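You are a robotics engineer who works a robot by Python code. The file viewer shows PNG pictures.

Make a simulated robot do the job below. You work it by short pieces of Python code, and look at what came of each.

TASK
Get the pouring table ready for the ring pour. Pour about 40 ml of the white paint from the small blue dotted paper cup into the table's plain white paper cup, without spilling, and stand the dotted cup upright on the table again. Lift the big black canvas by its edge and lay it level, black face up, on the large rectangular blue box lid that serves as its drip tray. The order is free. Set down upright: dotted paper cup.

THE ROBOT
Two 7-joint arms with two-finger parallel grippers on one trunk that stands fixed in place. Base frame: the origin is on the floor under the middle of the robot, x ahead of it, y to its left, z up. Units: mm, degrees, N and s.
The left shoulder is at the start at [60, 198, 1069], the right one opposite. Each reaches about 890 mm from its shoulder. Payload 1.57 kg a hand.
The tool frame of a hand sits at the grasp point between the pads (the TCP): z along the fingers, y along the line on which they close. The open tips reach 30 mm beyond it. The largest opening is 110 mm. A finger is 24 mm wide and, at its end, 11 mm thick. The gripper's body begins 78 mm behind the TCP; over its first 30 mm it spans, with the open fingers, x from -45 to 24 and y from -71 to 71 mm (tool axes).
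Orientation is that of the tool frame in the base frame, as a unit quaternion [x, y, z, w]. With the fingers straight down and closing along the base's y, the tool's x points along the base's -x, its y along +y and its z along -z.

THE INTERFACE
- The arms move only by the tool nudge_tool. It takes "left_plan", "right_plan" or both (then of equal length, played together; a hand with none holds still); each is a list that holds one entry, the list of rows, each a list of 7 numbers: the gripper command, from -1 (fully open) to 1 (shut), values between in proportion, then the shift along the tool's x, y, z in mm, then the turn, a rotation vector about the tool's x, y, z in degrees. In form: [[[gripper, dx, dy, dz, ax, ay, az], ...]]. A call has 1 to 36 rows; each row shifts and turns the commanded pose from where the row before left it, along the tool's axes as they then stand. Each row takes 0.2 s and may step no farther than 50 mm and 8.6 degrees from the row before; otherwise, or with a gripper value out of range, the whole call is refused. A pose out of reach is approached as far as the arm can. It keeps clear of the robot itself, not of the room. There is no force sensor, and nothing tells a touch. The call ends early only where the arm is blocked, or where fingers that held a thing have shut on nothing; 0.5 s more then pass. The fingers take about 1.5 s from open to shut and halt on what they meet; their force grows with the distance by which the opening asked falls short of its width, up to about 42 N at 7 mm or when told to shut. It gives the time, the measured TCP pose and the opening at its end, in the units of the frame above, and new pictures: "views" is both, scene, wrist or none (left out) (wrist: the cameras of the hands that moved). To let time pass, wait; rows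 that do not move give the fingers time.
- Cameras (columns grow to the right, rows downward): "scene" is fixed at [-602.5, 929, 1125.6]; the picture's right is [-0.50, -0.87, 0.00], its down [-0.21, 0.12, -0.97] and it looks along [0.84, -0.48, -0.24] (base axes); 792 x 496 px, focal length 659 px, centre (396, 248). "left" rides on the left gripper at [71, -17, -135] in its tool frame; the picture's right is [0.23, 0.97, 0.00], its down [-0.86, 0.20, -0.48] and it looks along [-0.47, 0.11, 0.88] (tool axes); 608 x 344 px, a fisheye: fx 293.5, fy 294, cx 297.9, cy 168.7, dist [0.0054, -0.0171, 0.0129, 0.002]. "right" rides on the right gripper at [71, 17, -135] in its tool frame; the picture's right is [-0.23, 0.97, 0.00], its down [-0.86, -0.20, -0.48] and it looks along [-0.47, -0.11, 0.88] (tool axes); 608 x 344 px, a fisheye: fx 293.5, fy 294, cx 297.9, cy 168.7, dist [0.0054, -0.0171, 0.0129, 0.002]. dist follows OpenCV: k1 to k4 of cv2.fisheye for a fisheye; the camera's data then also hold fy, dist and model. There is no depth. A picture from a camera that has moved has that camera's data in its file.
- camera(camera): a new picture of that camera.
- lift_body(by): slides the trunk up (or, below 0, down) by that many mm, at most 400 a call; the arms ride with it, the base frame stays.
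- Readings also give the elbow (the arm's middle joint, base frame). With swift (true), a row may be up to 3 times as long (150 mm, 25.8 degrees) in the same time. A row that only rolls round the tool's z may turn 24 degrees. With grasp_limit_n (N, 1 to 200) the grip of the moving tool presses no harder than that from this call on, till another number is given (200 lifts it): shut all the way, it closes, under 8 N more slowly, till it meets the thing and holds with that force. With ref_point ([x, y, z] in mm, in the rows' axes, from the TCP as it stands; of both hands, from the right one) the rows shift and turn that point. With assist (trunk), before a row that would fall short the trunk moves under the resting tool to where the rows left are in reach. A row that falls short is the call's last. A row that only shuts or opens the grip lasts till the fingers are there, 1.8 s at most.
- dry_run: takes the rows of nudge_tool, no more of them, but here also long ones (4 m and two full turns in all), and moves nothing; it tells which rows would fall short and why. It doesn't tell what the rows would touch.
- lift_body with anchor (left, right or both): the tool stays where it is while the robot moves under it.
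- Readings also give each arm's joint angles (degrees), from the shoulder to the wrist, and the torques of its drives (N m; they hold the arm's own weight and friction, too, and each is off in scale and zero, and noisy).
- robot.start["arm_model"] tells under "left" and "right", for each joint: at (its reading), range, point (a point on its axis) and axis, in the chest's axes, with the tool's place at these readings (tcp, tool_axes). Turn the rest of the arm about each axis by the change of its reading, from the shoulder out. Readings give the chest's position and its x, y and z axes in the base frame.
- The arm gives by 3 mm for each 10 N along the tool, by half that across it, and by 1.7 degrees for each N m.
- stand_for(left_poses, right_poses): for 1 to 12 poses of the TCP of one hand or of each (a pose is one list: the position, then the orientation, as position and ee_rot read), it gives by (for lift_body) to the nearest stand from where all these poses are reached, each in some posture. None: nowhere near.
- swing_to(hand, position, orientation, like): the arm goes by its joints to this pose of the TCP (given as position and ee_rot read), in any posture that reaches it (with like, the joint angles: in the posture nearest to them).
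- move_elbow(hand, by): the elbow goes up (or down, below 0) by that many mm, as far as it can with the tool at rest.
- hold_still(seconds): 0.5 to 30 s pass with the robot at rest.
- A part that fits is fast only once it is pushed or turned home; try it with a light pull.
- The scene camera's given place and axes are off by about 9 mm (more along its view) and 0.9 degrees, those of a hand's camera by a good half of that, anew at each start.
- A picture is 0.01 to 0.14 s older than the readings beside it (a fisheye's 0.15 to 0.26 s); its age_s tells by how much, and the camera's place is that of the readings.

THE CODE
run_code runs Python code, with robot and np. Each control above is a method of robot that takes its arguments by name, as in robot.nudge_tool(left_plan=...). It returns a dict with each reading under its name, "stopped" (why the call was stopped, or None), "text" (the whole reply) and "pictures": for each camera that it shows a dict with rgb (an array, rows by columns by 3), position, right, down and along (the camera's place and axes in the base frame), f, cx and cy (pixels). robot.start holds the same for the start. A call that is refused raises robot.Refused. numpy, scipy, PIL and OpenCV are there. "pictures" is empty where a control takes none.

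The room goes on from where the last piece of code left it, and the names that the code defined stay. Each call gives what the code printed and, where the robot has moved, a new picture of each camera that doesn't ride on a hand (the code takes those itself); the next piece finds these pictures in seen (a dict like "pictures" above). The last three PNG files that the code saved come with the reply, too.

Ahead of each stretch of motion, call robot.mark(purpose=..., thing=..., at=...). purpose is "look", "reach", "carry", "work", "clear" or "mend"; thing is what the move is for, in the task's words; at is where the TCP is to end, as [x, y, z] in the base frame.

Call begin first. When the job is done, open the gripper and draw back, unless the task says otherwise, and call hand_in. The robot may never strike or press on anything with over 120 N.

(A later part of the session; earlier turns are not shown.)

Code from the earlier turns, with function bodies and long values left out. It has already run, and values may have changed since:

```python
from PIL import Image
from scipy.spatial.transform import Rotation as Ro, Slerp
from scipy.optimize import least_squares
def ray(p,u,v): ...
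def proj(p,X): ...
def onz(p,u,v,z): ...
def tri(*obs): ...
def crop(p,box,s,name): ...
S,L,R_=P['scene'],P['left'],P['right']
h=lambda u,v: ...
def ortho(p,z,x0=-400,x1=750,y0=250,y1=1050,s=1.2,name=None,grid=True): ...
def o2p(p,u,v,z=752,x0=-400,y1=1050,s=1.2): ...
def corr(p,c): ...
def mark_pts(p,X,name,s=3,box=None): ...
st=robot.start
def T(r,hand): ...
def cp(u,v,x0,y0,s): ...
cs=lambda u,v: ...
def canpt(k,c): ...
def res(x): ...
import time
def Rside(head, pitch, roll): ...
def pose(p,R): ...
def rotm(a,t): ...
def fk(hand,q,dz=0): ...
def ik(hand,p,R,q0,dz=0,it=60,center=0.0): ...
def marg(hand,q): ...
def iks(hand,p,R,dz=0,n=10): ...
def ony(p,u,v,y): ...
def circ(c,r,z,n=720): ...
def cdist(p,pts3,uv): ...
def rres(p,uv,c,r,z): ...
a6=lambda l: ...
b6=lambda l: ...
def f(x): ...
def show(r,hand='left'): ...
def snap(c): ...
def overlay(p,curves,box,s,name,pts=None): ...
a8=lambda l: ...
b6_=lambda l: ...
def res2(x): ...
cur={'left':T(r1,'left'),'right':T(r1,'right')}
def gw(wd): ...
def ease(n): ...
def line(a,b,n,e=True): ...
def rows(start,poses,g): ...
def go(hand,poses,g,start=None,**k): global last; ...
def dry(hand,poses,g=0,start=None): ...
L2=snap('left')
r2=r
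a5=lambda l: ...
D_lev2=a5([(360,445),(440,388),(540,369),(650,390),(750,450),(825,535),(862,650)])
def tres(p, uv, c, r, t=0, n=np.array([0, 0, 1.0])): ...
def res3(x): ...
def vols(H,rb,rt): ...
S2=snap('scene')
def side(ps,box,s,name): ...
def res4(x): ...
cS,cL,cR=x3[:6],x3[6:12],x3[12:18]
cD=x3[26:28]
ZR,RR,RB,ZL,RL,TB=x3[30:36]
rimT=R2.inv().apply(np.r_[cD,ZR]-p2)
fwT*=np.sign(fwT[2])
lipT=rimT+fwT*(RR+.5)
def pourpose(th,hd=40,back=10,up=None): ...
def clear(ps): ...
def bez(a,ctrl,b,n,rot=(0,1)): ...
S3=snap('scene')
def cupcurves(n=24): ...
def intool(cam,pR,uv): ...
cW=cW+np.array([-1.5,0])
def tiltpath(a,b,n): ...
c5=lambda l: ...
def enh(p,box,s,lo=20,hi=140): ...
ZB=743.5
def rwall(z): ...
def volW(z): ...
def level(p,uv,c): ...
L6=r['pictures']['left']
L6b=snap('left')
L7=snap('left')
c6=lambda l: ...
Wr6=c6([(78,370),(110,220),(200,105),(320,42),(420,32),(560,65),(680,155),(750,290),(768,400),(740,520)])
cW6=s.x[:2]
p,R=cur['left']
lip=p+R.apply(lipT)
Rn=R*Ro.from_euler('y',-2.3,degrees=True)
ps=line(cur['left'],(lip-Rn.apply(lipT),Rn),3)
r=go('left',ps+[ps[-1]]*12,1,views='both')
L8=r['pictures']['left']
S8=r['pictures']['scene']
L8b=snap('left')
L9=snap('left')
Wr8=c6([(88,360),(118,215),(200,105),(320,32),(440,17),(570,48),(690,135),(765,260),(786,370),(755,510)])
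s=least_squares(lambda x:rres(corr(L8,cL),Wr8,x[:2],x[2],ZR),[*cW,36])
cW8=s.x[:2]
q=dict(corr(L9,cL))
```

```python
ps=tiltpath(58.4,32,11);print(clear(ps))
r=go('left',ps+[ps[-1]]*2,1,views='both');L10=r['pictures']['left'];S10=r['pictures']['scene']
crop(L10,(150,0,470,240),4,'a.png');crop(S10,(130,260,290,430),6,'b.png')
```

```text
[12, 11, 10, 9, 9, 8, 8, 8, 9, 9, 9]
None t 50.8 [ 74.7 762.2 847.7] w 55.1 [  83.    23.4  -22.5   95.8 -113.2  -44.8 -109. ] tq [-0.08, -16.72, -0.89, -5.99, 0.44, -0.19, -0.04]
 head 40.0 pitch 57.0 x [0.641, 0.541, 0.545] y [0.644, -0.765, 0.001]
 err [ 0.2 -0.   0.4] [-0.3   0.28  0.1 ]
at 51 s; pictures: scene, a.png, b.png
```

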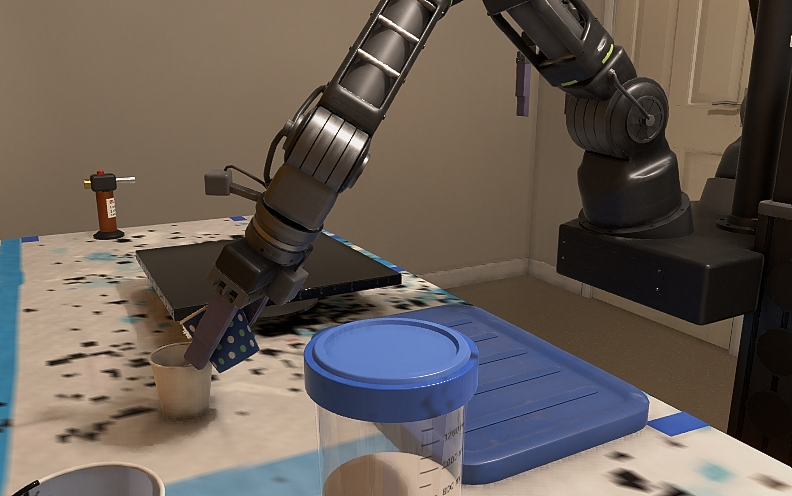

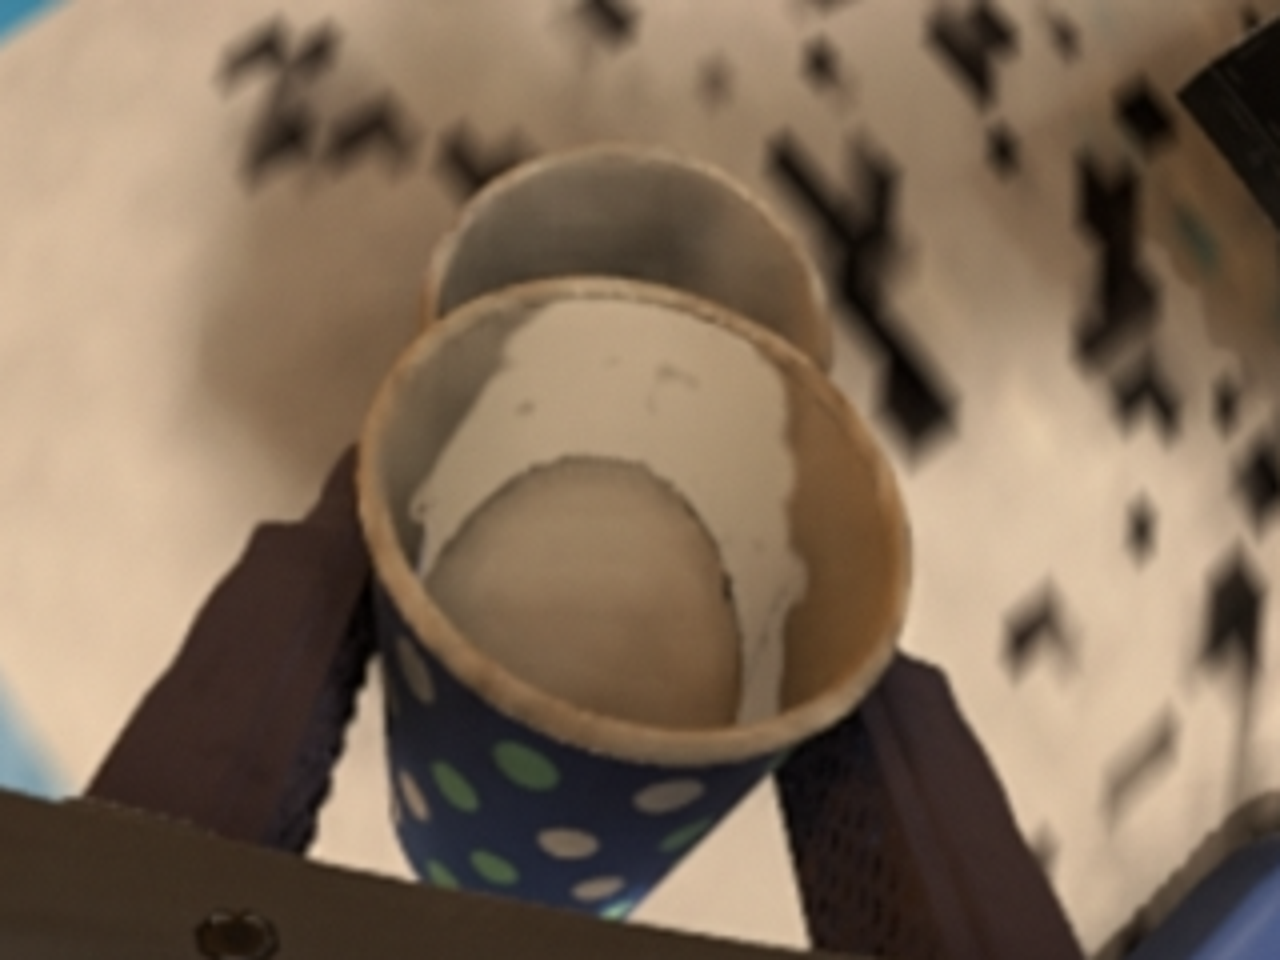

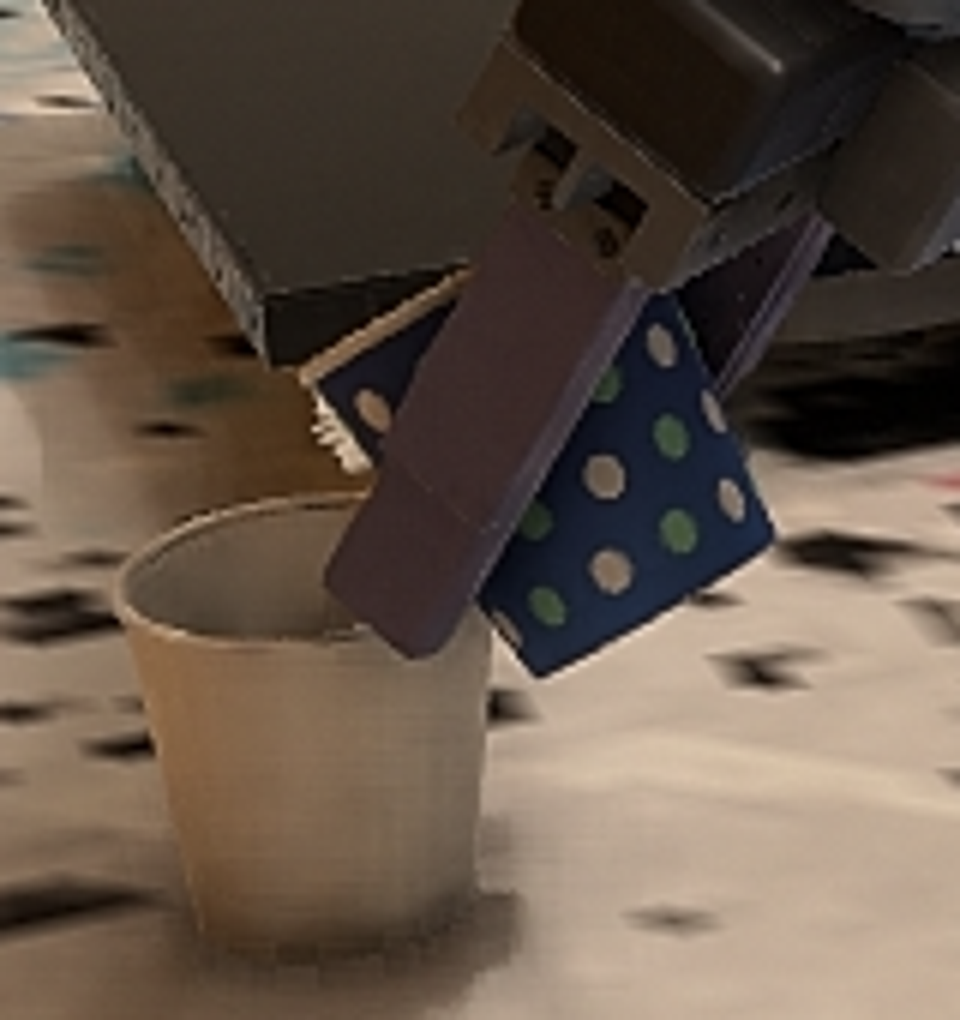

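```python
pe=(np.array([-7.5,827,777.3]),Rside(75,25.3,0))
ps=bez(cur['left'],[cur['left'][0]+[-35,-3,10],pe[0]+[0,0,80]],pe,18,(0,.85));print(clear(ps))
robot.mark(purpose='carry',thing='small blue dotted paper cup',at=pe[0].tolist())
r=go('left',ps,1,views='both');L11=r['pictures']['left'];S11=r['pictures']['scene']
crop(L11,(150,0,608,280),3,'a.png');side([S2,S11],(130,340,250,496),6,'b.png')
```

```text
[10, 12, 14, 18, 21, 22, 20, 19, 19, 23, 29, 36, 42, 46, 48, 50, 52, 52]
None t 55.1 [ -7.2 826.6 777.6] w 55.1 [  95.1   42.9  -13.2   99.2  -36.   -56.1 -155.5] tq [0.06, -15.18, -0.53, -3.38, 0.03, -0.55, -0.18]
 head 74.8 pitch 24.8 x [0.105, 0.406, 0.908] y [0.965, -0.261, 0.005]
 err [ 0.3 -0.4  0.3] [ 0.43 -0.39 -0.12]
at 55 s; pictures: scene, a.png, b.png
```

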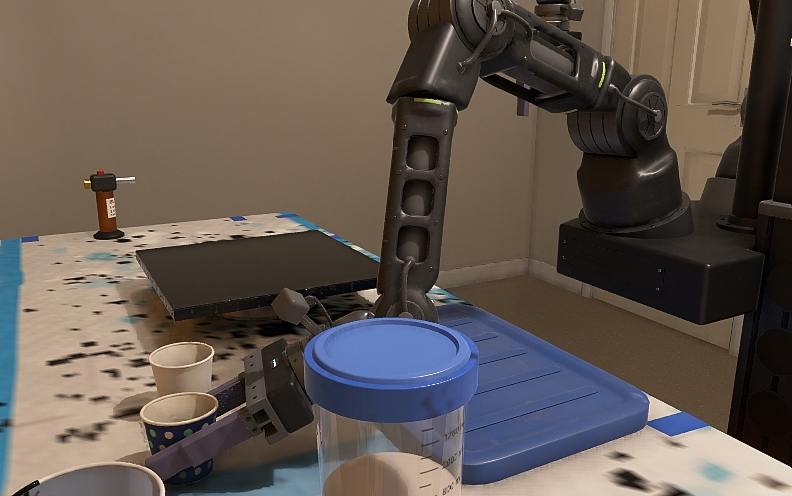

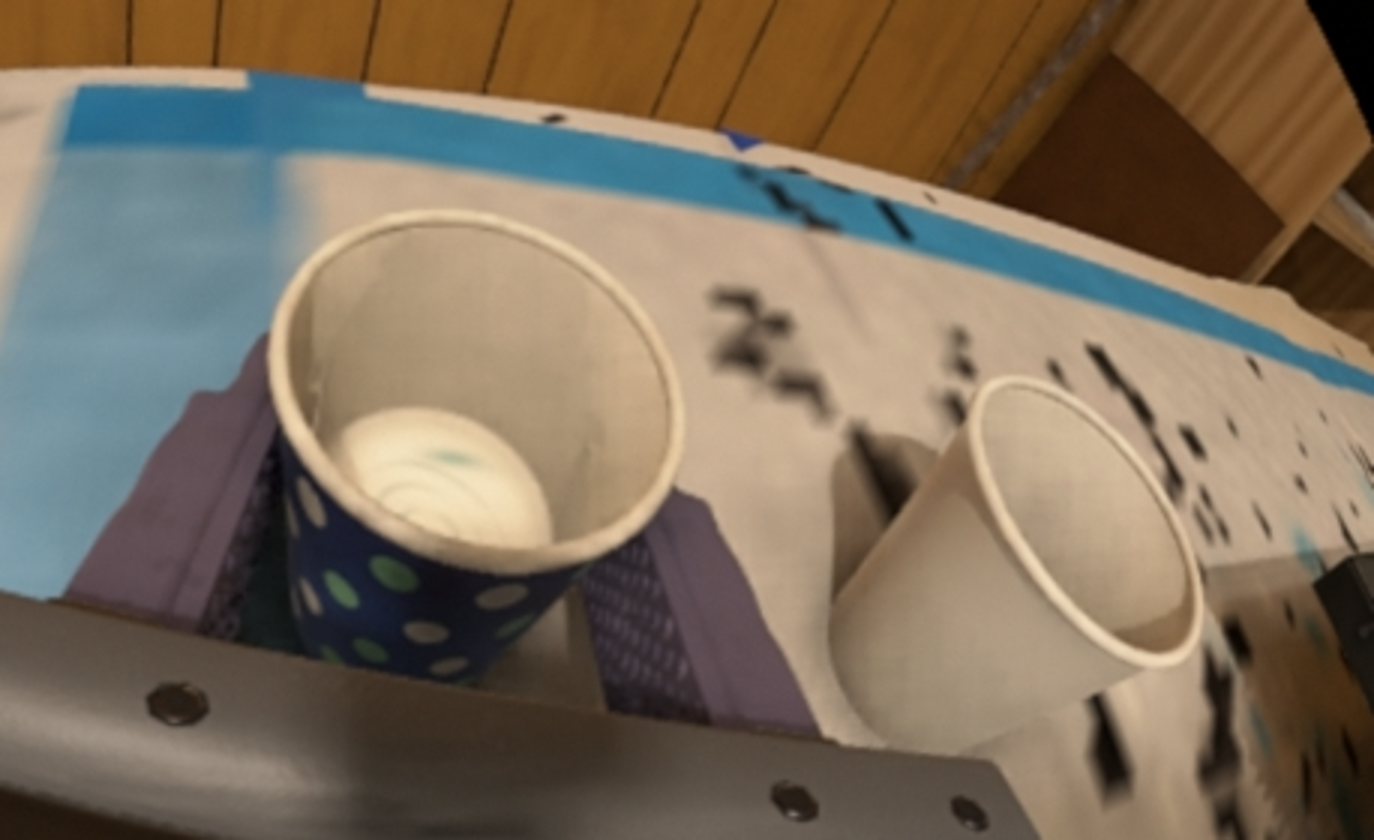

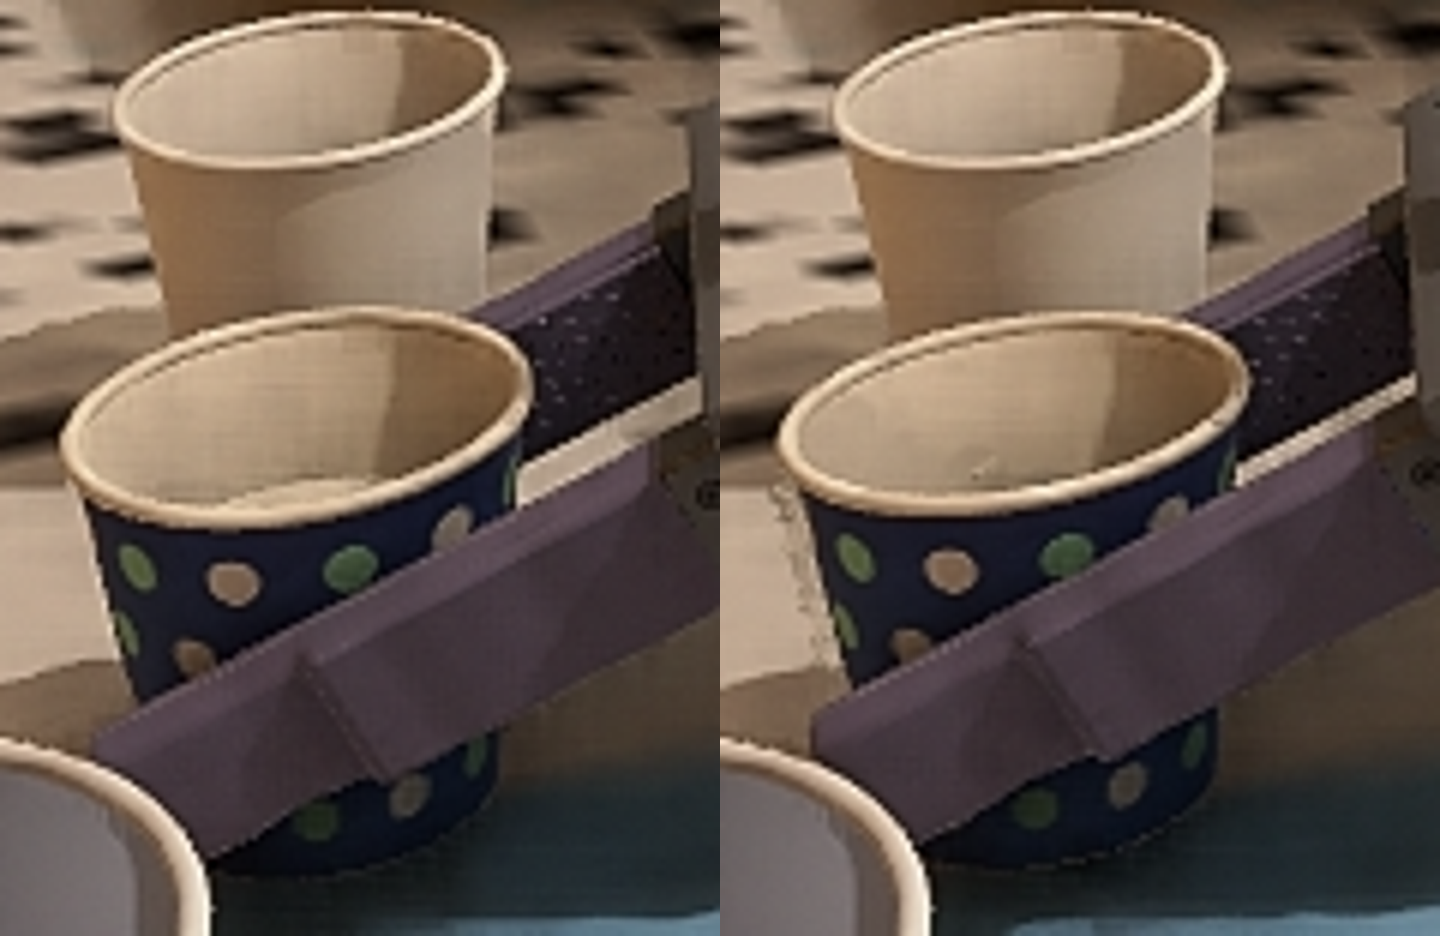

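```python
def dlevel(cam,pR,uv):
    pc=corr(cam,cL);c=pR[0]+pR[1].apply(rimT);fw=pR[1].apply(fwT);sd=pR[1].apply([0,1,0])
    def f(x):
        z=c[2]-x[0];a=33.9-0.14*x[0]-1.2;out=[]
        for u,v in uv:
            e=onz(pc,u,v,z)-c;out.append((np.hypot(e@fw/a,(e@sd-x[2])/(a*x[1]))-1)*a)
        return np.r_[out,x[2]/3]
    s=least_squares(f,[30,.95,0]);print(s.x,s.fun.round(1),'ml',volW(ZR-s.x[0]));return s.x
dlevel(L2,T(r2,'left'),D_lev2)
dlevel(L11,cur['left'],[cp(u,v,150,0,3) for u,v in [(340,437),(380,411),(420,406),(470,419),(515,452),(548,505)]])
side([L2,L11],(220,50,400,210),5,'a.png')
```

```text
[29.31  0.99 -0.75] [-0.4  0.2  0.6  0.2 -0.7 -0.5  0.8 -0.3] ml 84.30448816264239
[44.46  0.87 -0.73] [-0.3  0.4  0.3 -0.2 -0.4  0.3 -0.2] ml 45.088108050660814
at 55 s; pictures: a.png
```

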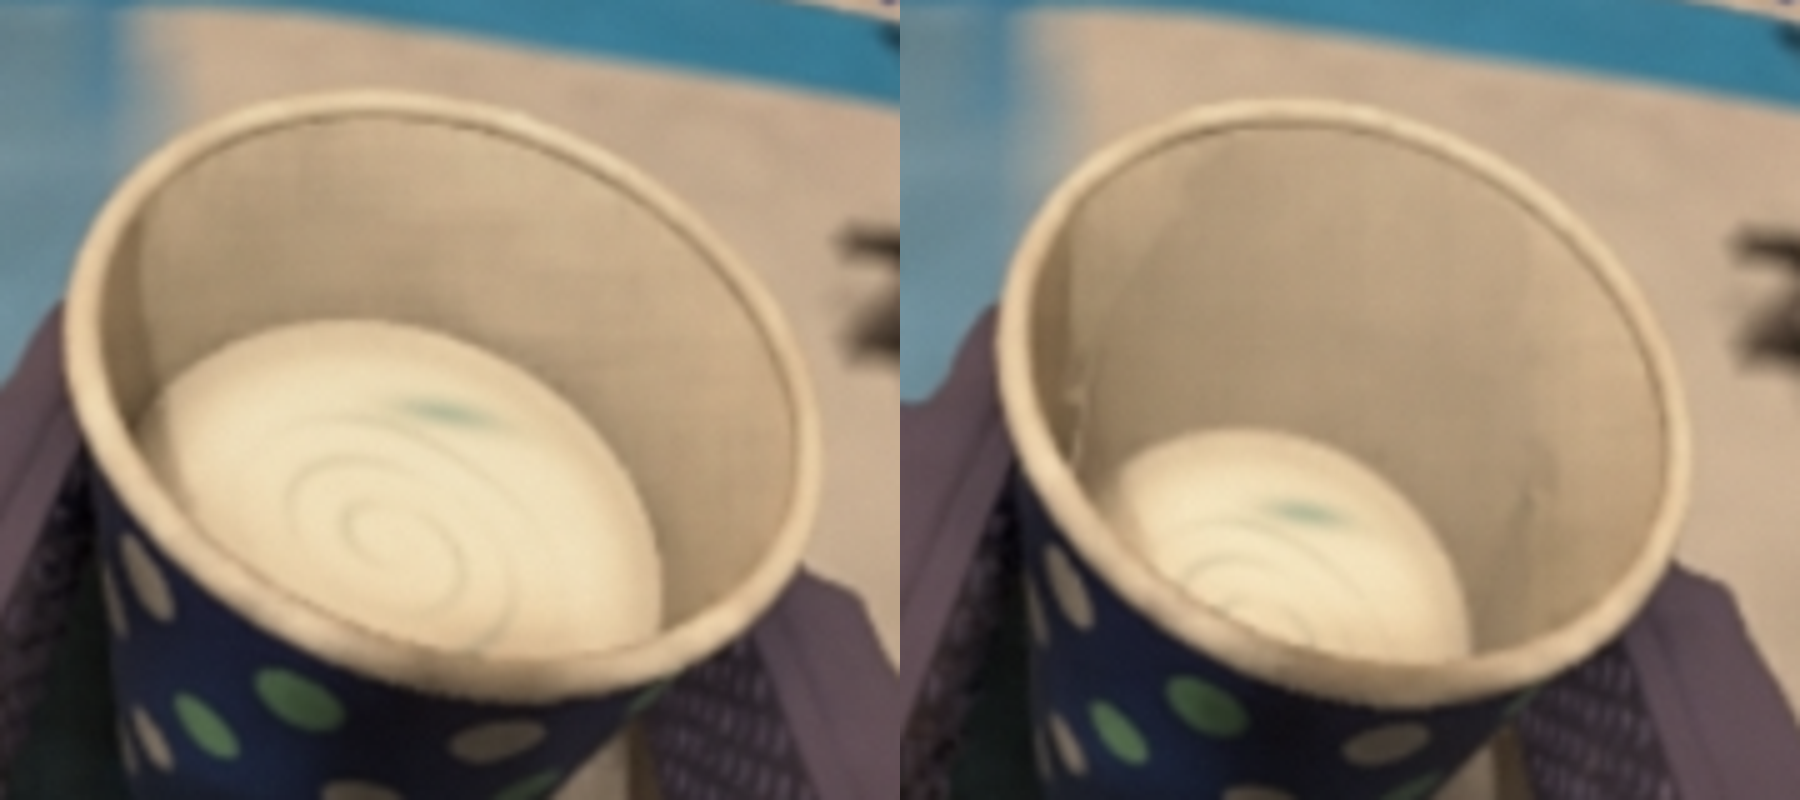

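```python
qR=np.array(last['right_joint angles'])
for roll in (90,-90):
    for dz in (-110,-150):
        o=iks('right',[521,428,805],Rside(90,3,roll),dz,10)
        print(roll,dz,[(round(m),q.round().tolist()) for m,q in o[:5]])
for roll in (90,-90):
  for xg,hd,pt in ((112,90,-2),(112,93,-2),(112,97,-2),(130,90,-2),(130,93,-2),(100,95,-2),(112,93,-5),(112,93,0)):
    a=(np.array([400,380,800.]),Rside(90,0,roll));b=(np.array([xg,330,760.]),Rside(hd,pt,roll));c=(np.array([xg,295,773-70.]),Rside(hd,pt,roll))
    ps=line(cur['right'],a,17,False)+line(a,b,9,False)+line(b,c,6,False)+line(c,(c[0]+[40,-40,0],c[1]),3,False)
    print(roll,xg,hd,pt,end=': ');dry('right',ps,0)
```

```text
90 -110 [(27, [-28.0, 91.0, 12.0, 49.0, 88.0, 45.0, 135.0]), (27, [-28.0, 91.0, 14.0, 49.0, -94.0, -45.0, -45.0]), (22, [-17.0, 96.0, 37.0, 49.0, -123.0, -35.0, -40.0]), (9, [-59.0, 105.0, -63.0, 49.0, -23.0, -72.0, -26.0]), (3, [-6.0, 115.0, 84.0, 49.0, 154.0, -29.0, -2.0])]
90 -150 [(33, [-29.0, 85.0, 13.0, 53.0, 87.0, 43.0, 136.0]), (31, [-23.0, 87.0, 25.0, 53.0, -106.0, -38.0, -42.0]), (28, [-18.0, 90.0, 35.0, 53.0, -119.0, -34.0, -39.0]), (27, [-16.0, 91.0, 40.0, 53.0, 54.0, 32.0, 143.0]), (24, [-14.0, 94.0, 47.0, 53.0, 42.0, 29.0, 148.0])]
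-90 -110 [(28, [-36.0, 90.0, -5.0, 49.0, -76.0, -52.0, 136.0]), (27, [-28.0, 91.0, 13.0, 49.0, -94.0, -45.0, 135.0]), (21, [-16.0, 97.0, 40.0, 49.0, 54.0, 34.0, -39.0])]
-90 -150 [(32, [-27.0, 86.0, 18.0, 53.0, 82.0, 41.0, -43.0]), (32, [-26.0, 86.0, 18.0, 53.0, 82.0, 41.0, -43.0]), (27, [-17.0, 91.0, 38.0, 53.0, 57.0, 32.0, -38.0]), (24, [-14.0, 94.0, 46.0, 53.0, 44.0, 29.0, -33.0]), (19, [-10.0, 99.0, 60.0, 53.0, 18.0, 26.0, -20.0])]
90 112 90 -2: right hand would fall short: row 2, 3, 4, 5, 6, 7, 8, 9, 10, 11, 12, 13, 24, 25, 26, 27, 28, 29, 30, 31, 32, 33, 34, 35 (row 2: joint 6 at its end (1 is at the shoulder); short by 17.0 mm and 7.0 degrees; another posture of the arm reaches the last pose; with assist the robot looks for a place from which the rows are in reach)
90 112 93 -2: right hand would fall short: row 2, 3, 4, 5, 6, 7, 8, 9, 10, 11, 12, 13, 24, 25, 26, 27, 28, 29, 30, 31, 32, 33, 34, 35 (row 2: joint 6 at its end (1 is at the shoulder); short by 17.0 mm and 7.0 degrees; another posture of the arm reaches the last pose; with assist the robot looks for a place from which the rows are in reach)
90 112 97 -2: right hand would fall short: row 2, 3, 4, 5, 6, 7, 8, 9, 10, 11, 12, 13, 24, 25, 26, 27, 28, 29, 30, 31, 32, 33, 34, 35 (row 2: joint 6 at its end (1 is at the shoulder); short by 17.0 mm and 7.0 degrees; another posture of the arm reaches the last pose; with assist the robot looks for a place from which the rows are in reach)
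90 130 90 -2: right hand would fall short: row 2, 3, 4, 5, 6, 7, 8, 9, 10, 11, 12, 13, 24, 25, 26, 27, 28, 29, 30, 31, 32, 33, 34, 35 (row 2: joint 6 at its end (1 is at the shoulder); short by 17.0 mm and 7.0 degrees; another posture of the arm reaches the last pose; with assist the robot looks for a place from which the rows are in reach)
90 130 93 -2: right hand would fall short: row 2, 3, 4, 5, 6, 7, 8, 9, 10, 11, 12, 13, 24, 25, 26, 27, 28, 29, 30, 31 (row 2: joint 6 at its end (1 is at the shoulder); short by 17.0 mm and 7.0 degrees; another posture of the arm reaches the last pose; with assist the robot looks for a place from which the rows are in reach)
90 100 95 -2: right hand would fall short: row 2, 3, 4, 5, 6, 7, 8, 9, 10, 11, 12, 13, 24, 25, 26, 27, 28, 29, 30, 31, 32, 33, 34, 35 (row 2: joint 6 at its end (1 is at the shoulder); short by 17.0 mm and 7.0 degrees; another posture of the arm reaches the last pose; with assist the robot looks for a place from which the rows are in reach)
90 112 93 -5: right hand would fall short: row 2, 3, 4, 5, 6, 7, 8, 9, 10, 11, 12, 13, 24, 25, 26, 27, 28, 29 (row 2: joint 6 at its end (1 is at the shoulder); short by 17.0 mm and 7.0 degrees; another posture of the arm reaches the last pose; with assist the robot looks for a place from which the rows are in reach)
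90 112 93 0: right hand would fall short: row 2, 3, 4, 5, 6, 7, 8, 9, 10, 11, 12, 13, 24, 25, 26, 27, 28, 29, 30, 31, 32, 33, 34, 35 (row 2: joint 6 at its end (1 is at the shoulder); short by 17.0 mm and 7.0 degrees; another posture of the arm reaches the last pose; with assist the robot looks for a place from which the rows are in reach)
-90 112 90 -2: right hand would fall short: row 24, 25, 26 (row 24: the arm would meet the robot's body; short by 35.0 mm and 0.0 degrees; another posture of the arm reaches the last pose; with assist the robot looks for a place from which the rows are in reach)
-90 112 93 -2: right hand would fall short: row 24, 25, 26 (row 24: the arm would meet the robot's body; short by 30.0 mm and 0.0 degrees; another posture of the arm reaches the last pose; with assist the robot looks for a place from which the rows are in reach)
-90 112 97 -2: right hand would fall short: row 24, 25, 26 (row 24: the arm would meet the robot's body; short by 25.0 mm and 1.0 degrees; another posture of the arm reaches the last pose; with assist the robot looks for a place from which the rows are in reach)
-90 130 90 -2: right hand would fall short: row 24, 25, 26 (row 24: the arm would meet the robot's body; short by 20.0 mm and 0.0 degrees; another posture of the arm reaches the last pose; with assist the robot looks for a place from which the rows are in reach)
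-90 130 93 -2: right hand would fall short: row 24, 25, 26 (row 24: the arm would meet the robot's body; short by 16.0 mm and 0.0 degrees; another posture of the arm reaches the last pose; with assist the robot looks for a place from which the rows are in reach)
-90 100 95 -2: right hand would fall short: row 24, 25, 26 (row 24: the arm would meet the robot's body; short by 36.0 mm and 1.0 degrees; another posture of the arm reaches the last pose; with assist the robot looks for a place from which the rows are in reach)
-90 112 93 -5: right hand would fall short: row 24, 25, 26 (row 24: the arm would meet the robot's body; short by 30.0 mm and 1.0 degrees; another posture of the arm reaches the last pose; with assist the robot looks for a place from which the rows are in reach)
-90 112 93 0: right hand would fall short: row 24, 25, 26 (row 24: the arm would meet the robot's body; short by 30.0 mm and 0.0 degrees; another posture of the arm reaches the last pose; with assist the robot looks for a place from which the rows are in reach)
at 56 s; pictures: scene
```

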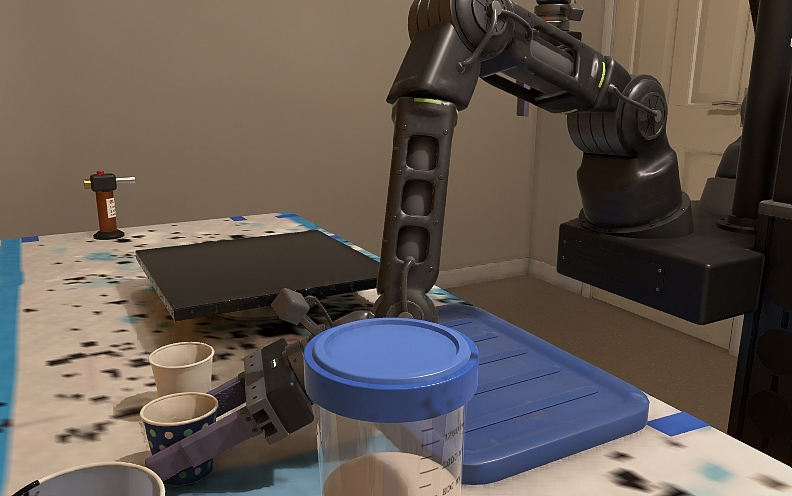

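```python
roll=-90
for xg,hd,pt in ((100,90,-2),(90,90,-2),(75,90,-2),(90,93,-2),(75,93,-2),(100,90,2),(112,90,2),(112,92,2),(100,92,-6),(112,90,-6)):
    a=(np.array([400,380,800.]),Rside(90,0,roll));b=(np.array([xg,320,735.]),Rside(hd,pt,roll));c=(np.array([xg,292,770-70.]),Rside(hd,pt,roll))
    ps=line(cur['right'],a,17,False)+line(a,b,9,False)+line(b,c,4,False)+line(c,(c[0]+[10,-45,0],c[1]),3,False)
    print(roll,xg,hd,pt,end=': ');dry('right',ps,0)
crop(S3,(180,150,380,380),5,'a.png');crop(S8,(120,130,320,380),4,'b.png')
ortho(corr(L7,cL),763,-300,400,250,750,2,'c.png');
```

```text
-90 100 90 -2: right hand would fall short: row 26 (row 26: the arm would meet the robot's body; short by 22.0 mm and 0.0 degrees; another posture of the arm reaches the last pose; with assist the robot looks for a place from which the rows are in reach)
-90 90 90 -2: right hand would fall short: row 26 (row 26: the arm would meet the robot's body; short by 35.0 mm and 0.0 degrees; another posture of the arm reaches the last pose; with assist the robot looks for a place from which the rows are in reach)
-90 75 90 -2: right hand would fall short: row 25, 26 (row 25: the arm would meet the robot's body; short by 18.0 mm and 0.0 degrees; another posture of the arm reaches the last pose; with assist the robot looks for a place from which the rows are in reach)
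-90 90 93 -2: right hand would fall short: row 26 (row 26: the arm would meet the robot's body; short by 20.0 mm and 0.0 degrees; another posture of the arm reaches the last pose; with assist the robot looks for a place from which the rows are in reach)
-90 75 93 -2: right hand would fall short: row 25, 26 (row 25: the arm would meet the robot's body; short by 3.0 mm and 0.0 degrees; another posture of the arm reaches the last pose; with assist the robot looks for a place from which the rows are in reach)
-90 100 90 2: right hand would fall short: row 25, 26 (row 25: the arm would meet the robot's body; short by 11.0 mm and 0.0 degrees; another posture of the arm reaches the last pose; with assist the robot looks for a place from which the rows are in reach)
-90 112 90 2: right hand would fall short: row 26 (row 26: the arm would meet the robot's body; short by 32.0 mm and 0.0 degrees; another posture of the arm reaches the last pose; with assist the robot looks for a place from which the rows are in reach)
-90 112 92 2: right hand would fall short: row 26 (row 26: the arm would meet the robot's body; short by 17.0 mm and 0.0 degrees; another posture of the arm reaches the last pose; with assist the robot looks for a place from which the rows are in reach)
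-90 100 92 -6: every row is in reach
-90 112 90 -6: every row is in reach
at 56 s; pictures: scene, a.png, b.png, c.png
```

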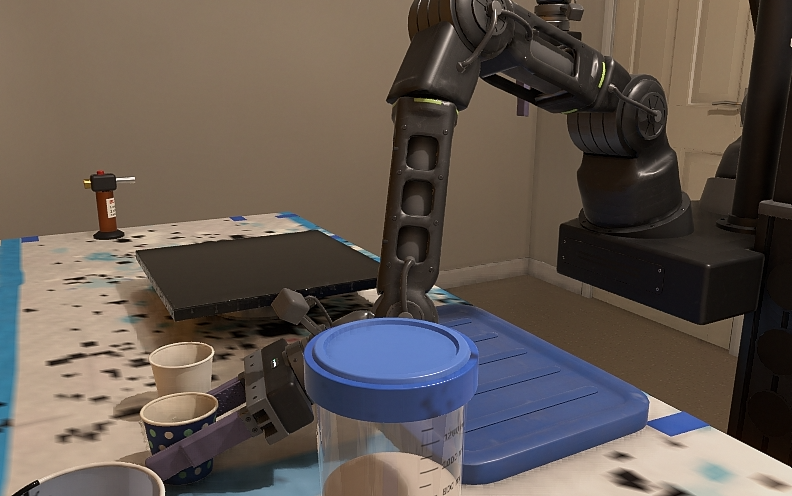

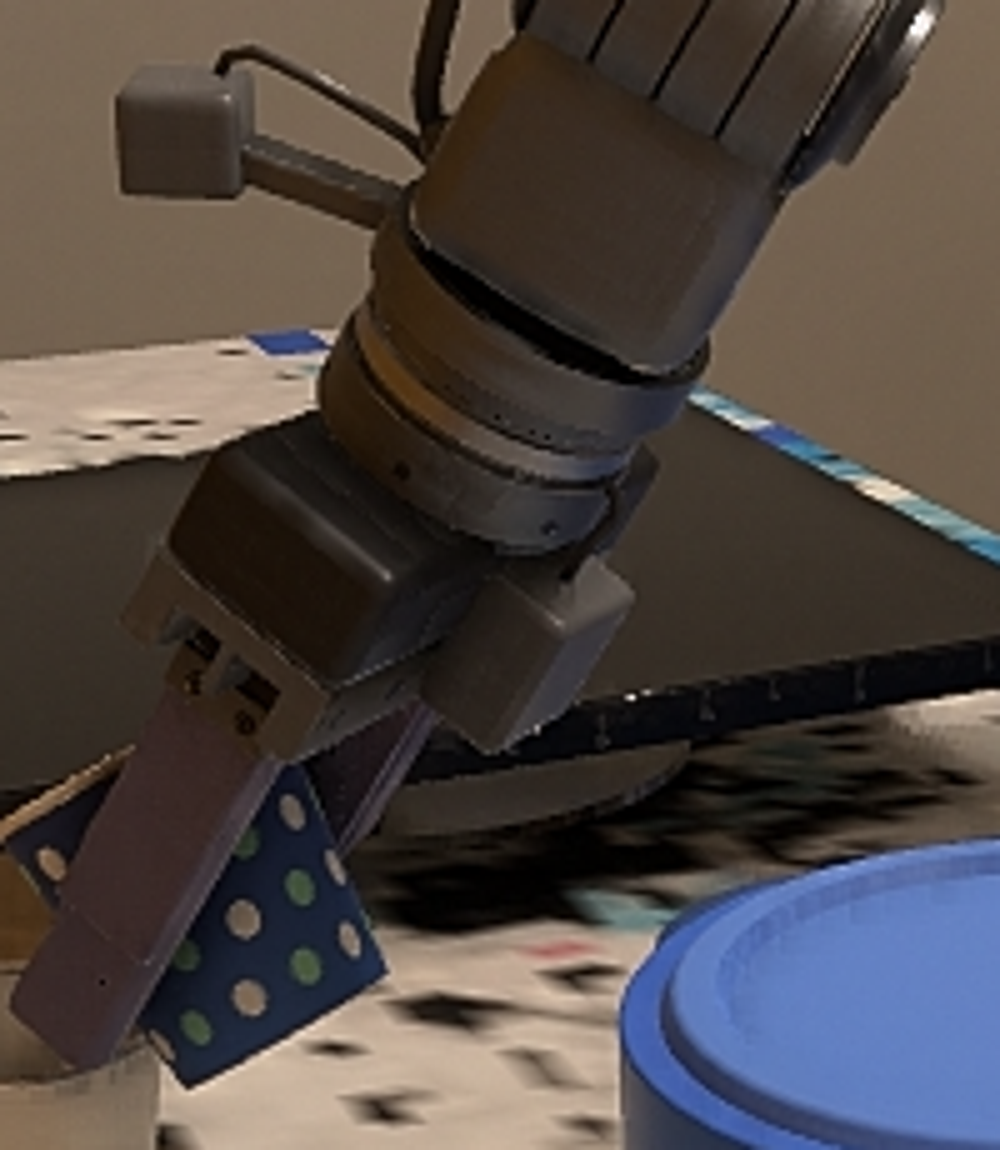

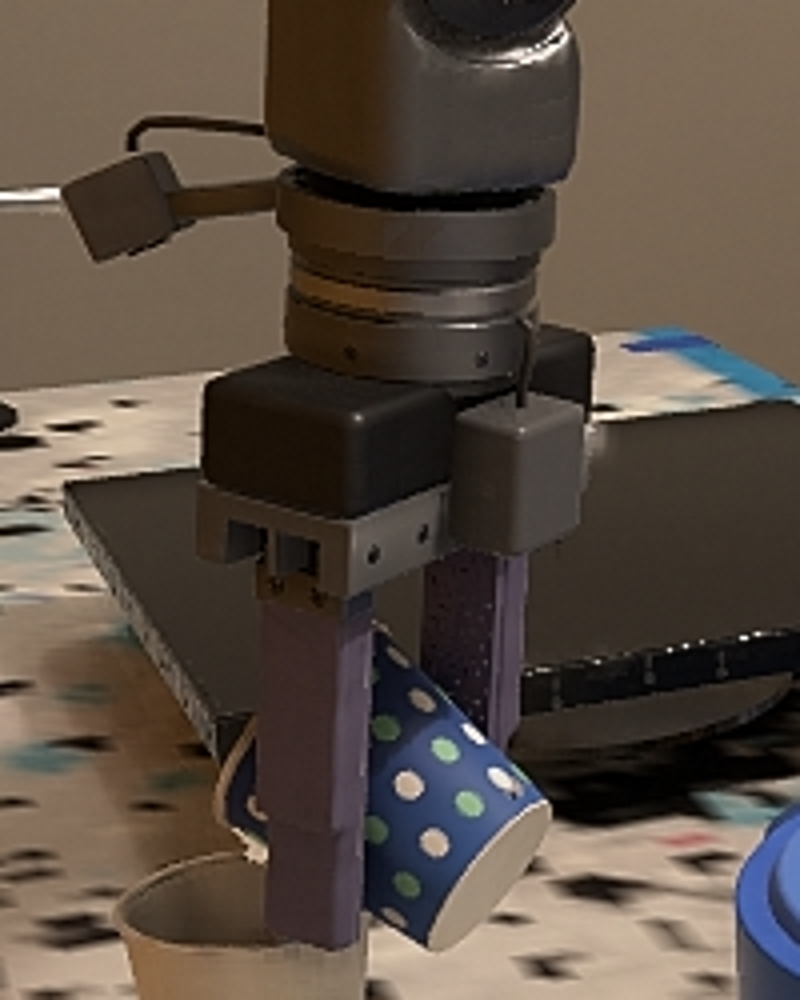

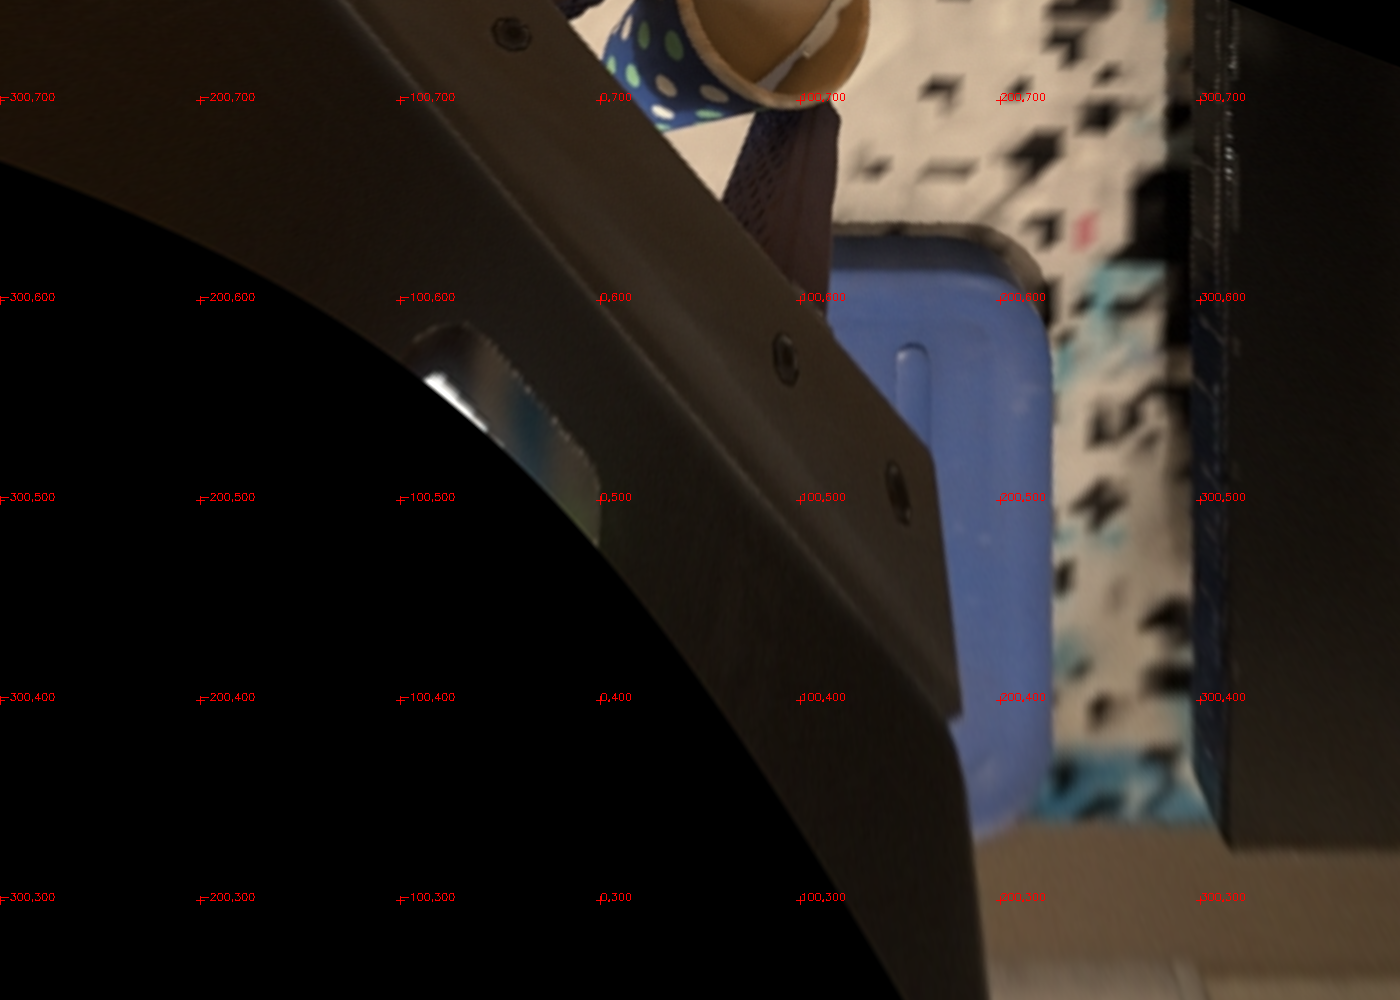

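```python
p,R=cur['left'];qa=np.array(last['left_joint angles']);qb=np.array(st['left_joint angles'])
qm,e=ik('left',p+R.apply([0,0,-120])+[0,0,70],Rside(75,32,0),qa)
off=p-fk('left',qa)[0]
ps=[]
for s_ in ease(22):
    q=qa*(1-s_)**2+2*qm*s_*(1-s_)+qb*s_**2;t_,Rm,_,_=fk('left',q);ps.append((t_+off*(1-s_),Ro.from_matrix(Rm)))
ps=[cur['left']]+ps;g=[gw(95)]+[-1]*22
rw=np.array(rows(cur['left'],ps,g));print(np.linalg.norm(rw[:,1:4],axis=1).max(),np.linalg.norm(rw[:,4:],axis=1).max())
print(np.array([np.r_[a,b.inv().apply(np.r_[cD,ZR]-a)] for a,b in ps]).round())
d=dry('left',ps,g)
```

```text
38.598519817688214 11.104036844066226
[[  -7.  827.  778.   29.    0.  -12.]
 [  -8.  826.  779.   28.    1.  -10.]
 [  -9.  824.  784.   25.    1.   -6.]
 [ -12.  820.  791.   20.    3.    0.]
 [ -15.  816.  801.   13.    5.    9.]
 [ -19.  812.  812.    6.    8.   18.]
 [ -25.  807.  824.   -2.   13.   29.]
 [ -31.  803.  837.  -11.   19.   39.]
 [ -39.  799.  851.  -20.   27.   50.]
 [ -47.  795.  866.  -30.   35.   61.]
 [ -56.  791.  880.  -41.   45.   72.]
 [ -64.  785.  895.  -53.   53.   84.]
 [ -70.  776.  911.  -64.   58.   98.]
 [ -72.  764.  926.  -72.   61.  114.]
 [ -68.  748.  940.  -73.   63.  135.]
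 [ -57.  728.  955.  -65.   67.  159.]
 [ -39.  706.  970.  -46.   77.  184.]
 [ -17.  681.  985.  -20.   97.  207.]
 [   8.  657. 1001.    9.  128.  224.]
 [  32.  634. 1017.   36.  163.  234.]
 [  51.  615. 1031.   58.  197.  237.]
 [  64.  602. 1041.   71.  221.  237.]
 [  69.  597. 1045.   76.  230.  236.]]
every row is in reach
at 56 s; pictures: scene
```

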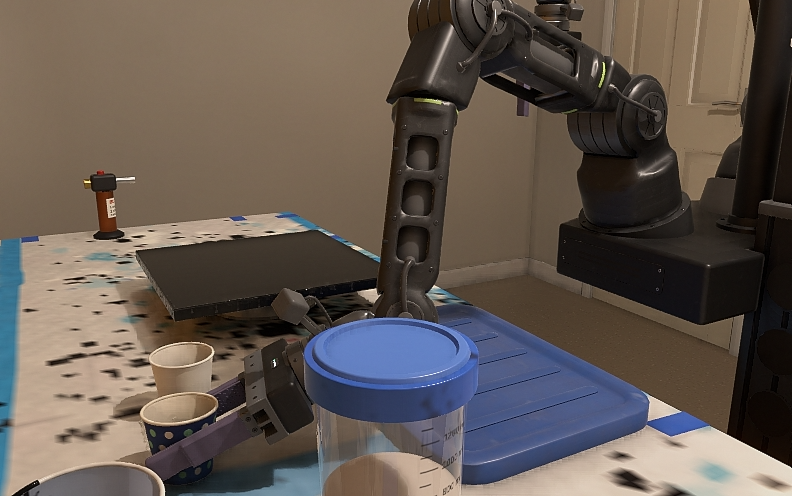

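```python
def trap(n,k=5):
    v=np.minimum(np.minimum(np.arange(1,n+1),np.arange(n,0,-1)),k).astype(float);return np.cumsum(v)/v.sum()
P_=[p,p+[-10,-45,130],np.array([-30,740,960.]),np.array([70,600,1043.])];ps=[]
for s_ in trap(23,4):
    u=np.clip((s_-.15)/.85,0,1);q=qa+(qb-qa)*u;Rm=Ro.from_matrix(fk('left',q)[1])
    ps.append((P_[0]*(1-s_)**3+3*P_[1]*s_*(1-s_)**2+3*P_[2]*s_**2*(1-s_)+P_[3]*s_**3,Rm if u>0 else R))
ps=[cur['left']]+ps;g=[gw(100)]+[-1]*23
rw=np.array(rows(cur['left'],ps,g));mx=np.linalg.norm(rw[:,4:],axis=1).max();print(np.linalg.norm(rw[:,1:4],axis=1).max(),mx)
print(np.array([np.r_[a,b.inv().apply(np.r_[cD,ZR]-a)] for a,b in ps[:10]]).round())
d=dry('left',ps,g)
if mx<8.6 and 'every row' in d['text']:
    robot.mark(purpose='clear',thing='small blue dotted paper cup',at=[70,600,1043])
    r=go('left',ps,g,views='both');L12=r['pictures']['left'];S12=r['pictures']['scene']
    crop(L12,(0,0,608,344),2,'a.png');side([S,S12],(110,320,250,496),6,'b.png');side([L,L12],(380,20,520,190),6,'c.png')
```

```text
24.643298947500224 7.354661446528104
[[ -7. 827. 778.  29.   0. -12.]
 [ -8. 825. 782.  25.   0.  -8.]
 [ -8. 822. 792.  18.  -0.  -1.]
 [ -9. 816. 806.   8.  -0.   9.]
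 [-11. 810. 823.  -5.  -1.  23.]
 [-12. 803. 839. -16.  -1.  37.]
 [-13. 796. 855. -24.  -1.  51.]
 [-14. 788. 869. -30.  -0.  66.]
 [-14. 780. 883. -34.  -0.  82.]
 [-14. 772. 897. -36.   1.  98.]]
every row is in reach
None t 62.7 [  70.3  601.  1043.6] w 110.0 [ 18.5 -24.7 -49.9 103.  -26.6  74.8 -66.2] tq [0.52, -0.59, 4.31, -6.8, 0.0, 0.15, -0.12]
 head -0.1 pitch 89.9 x [-1.0, 0.002, -0.002] y [0.002, 1.0, 0.0]
 err [0.3 1.  0.6] [-0.1  -0.07 -0.09]
at 63 s; pictures: scene, a.png, b.png, c.png
```

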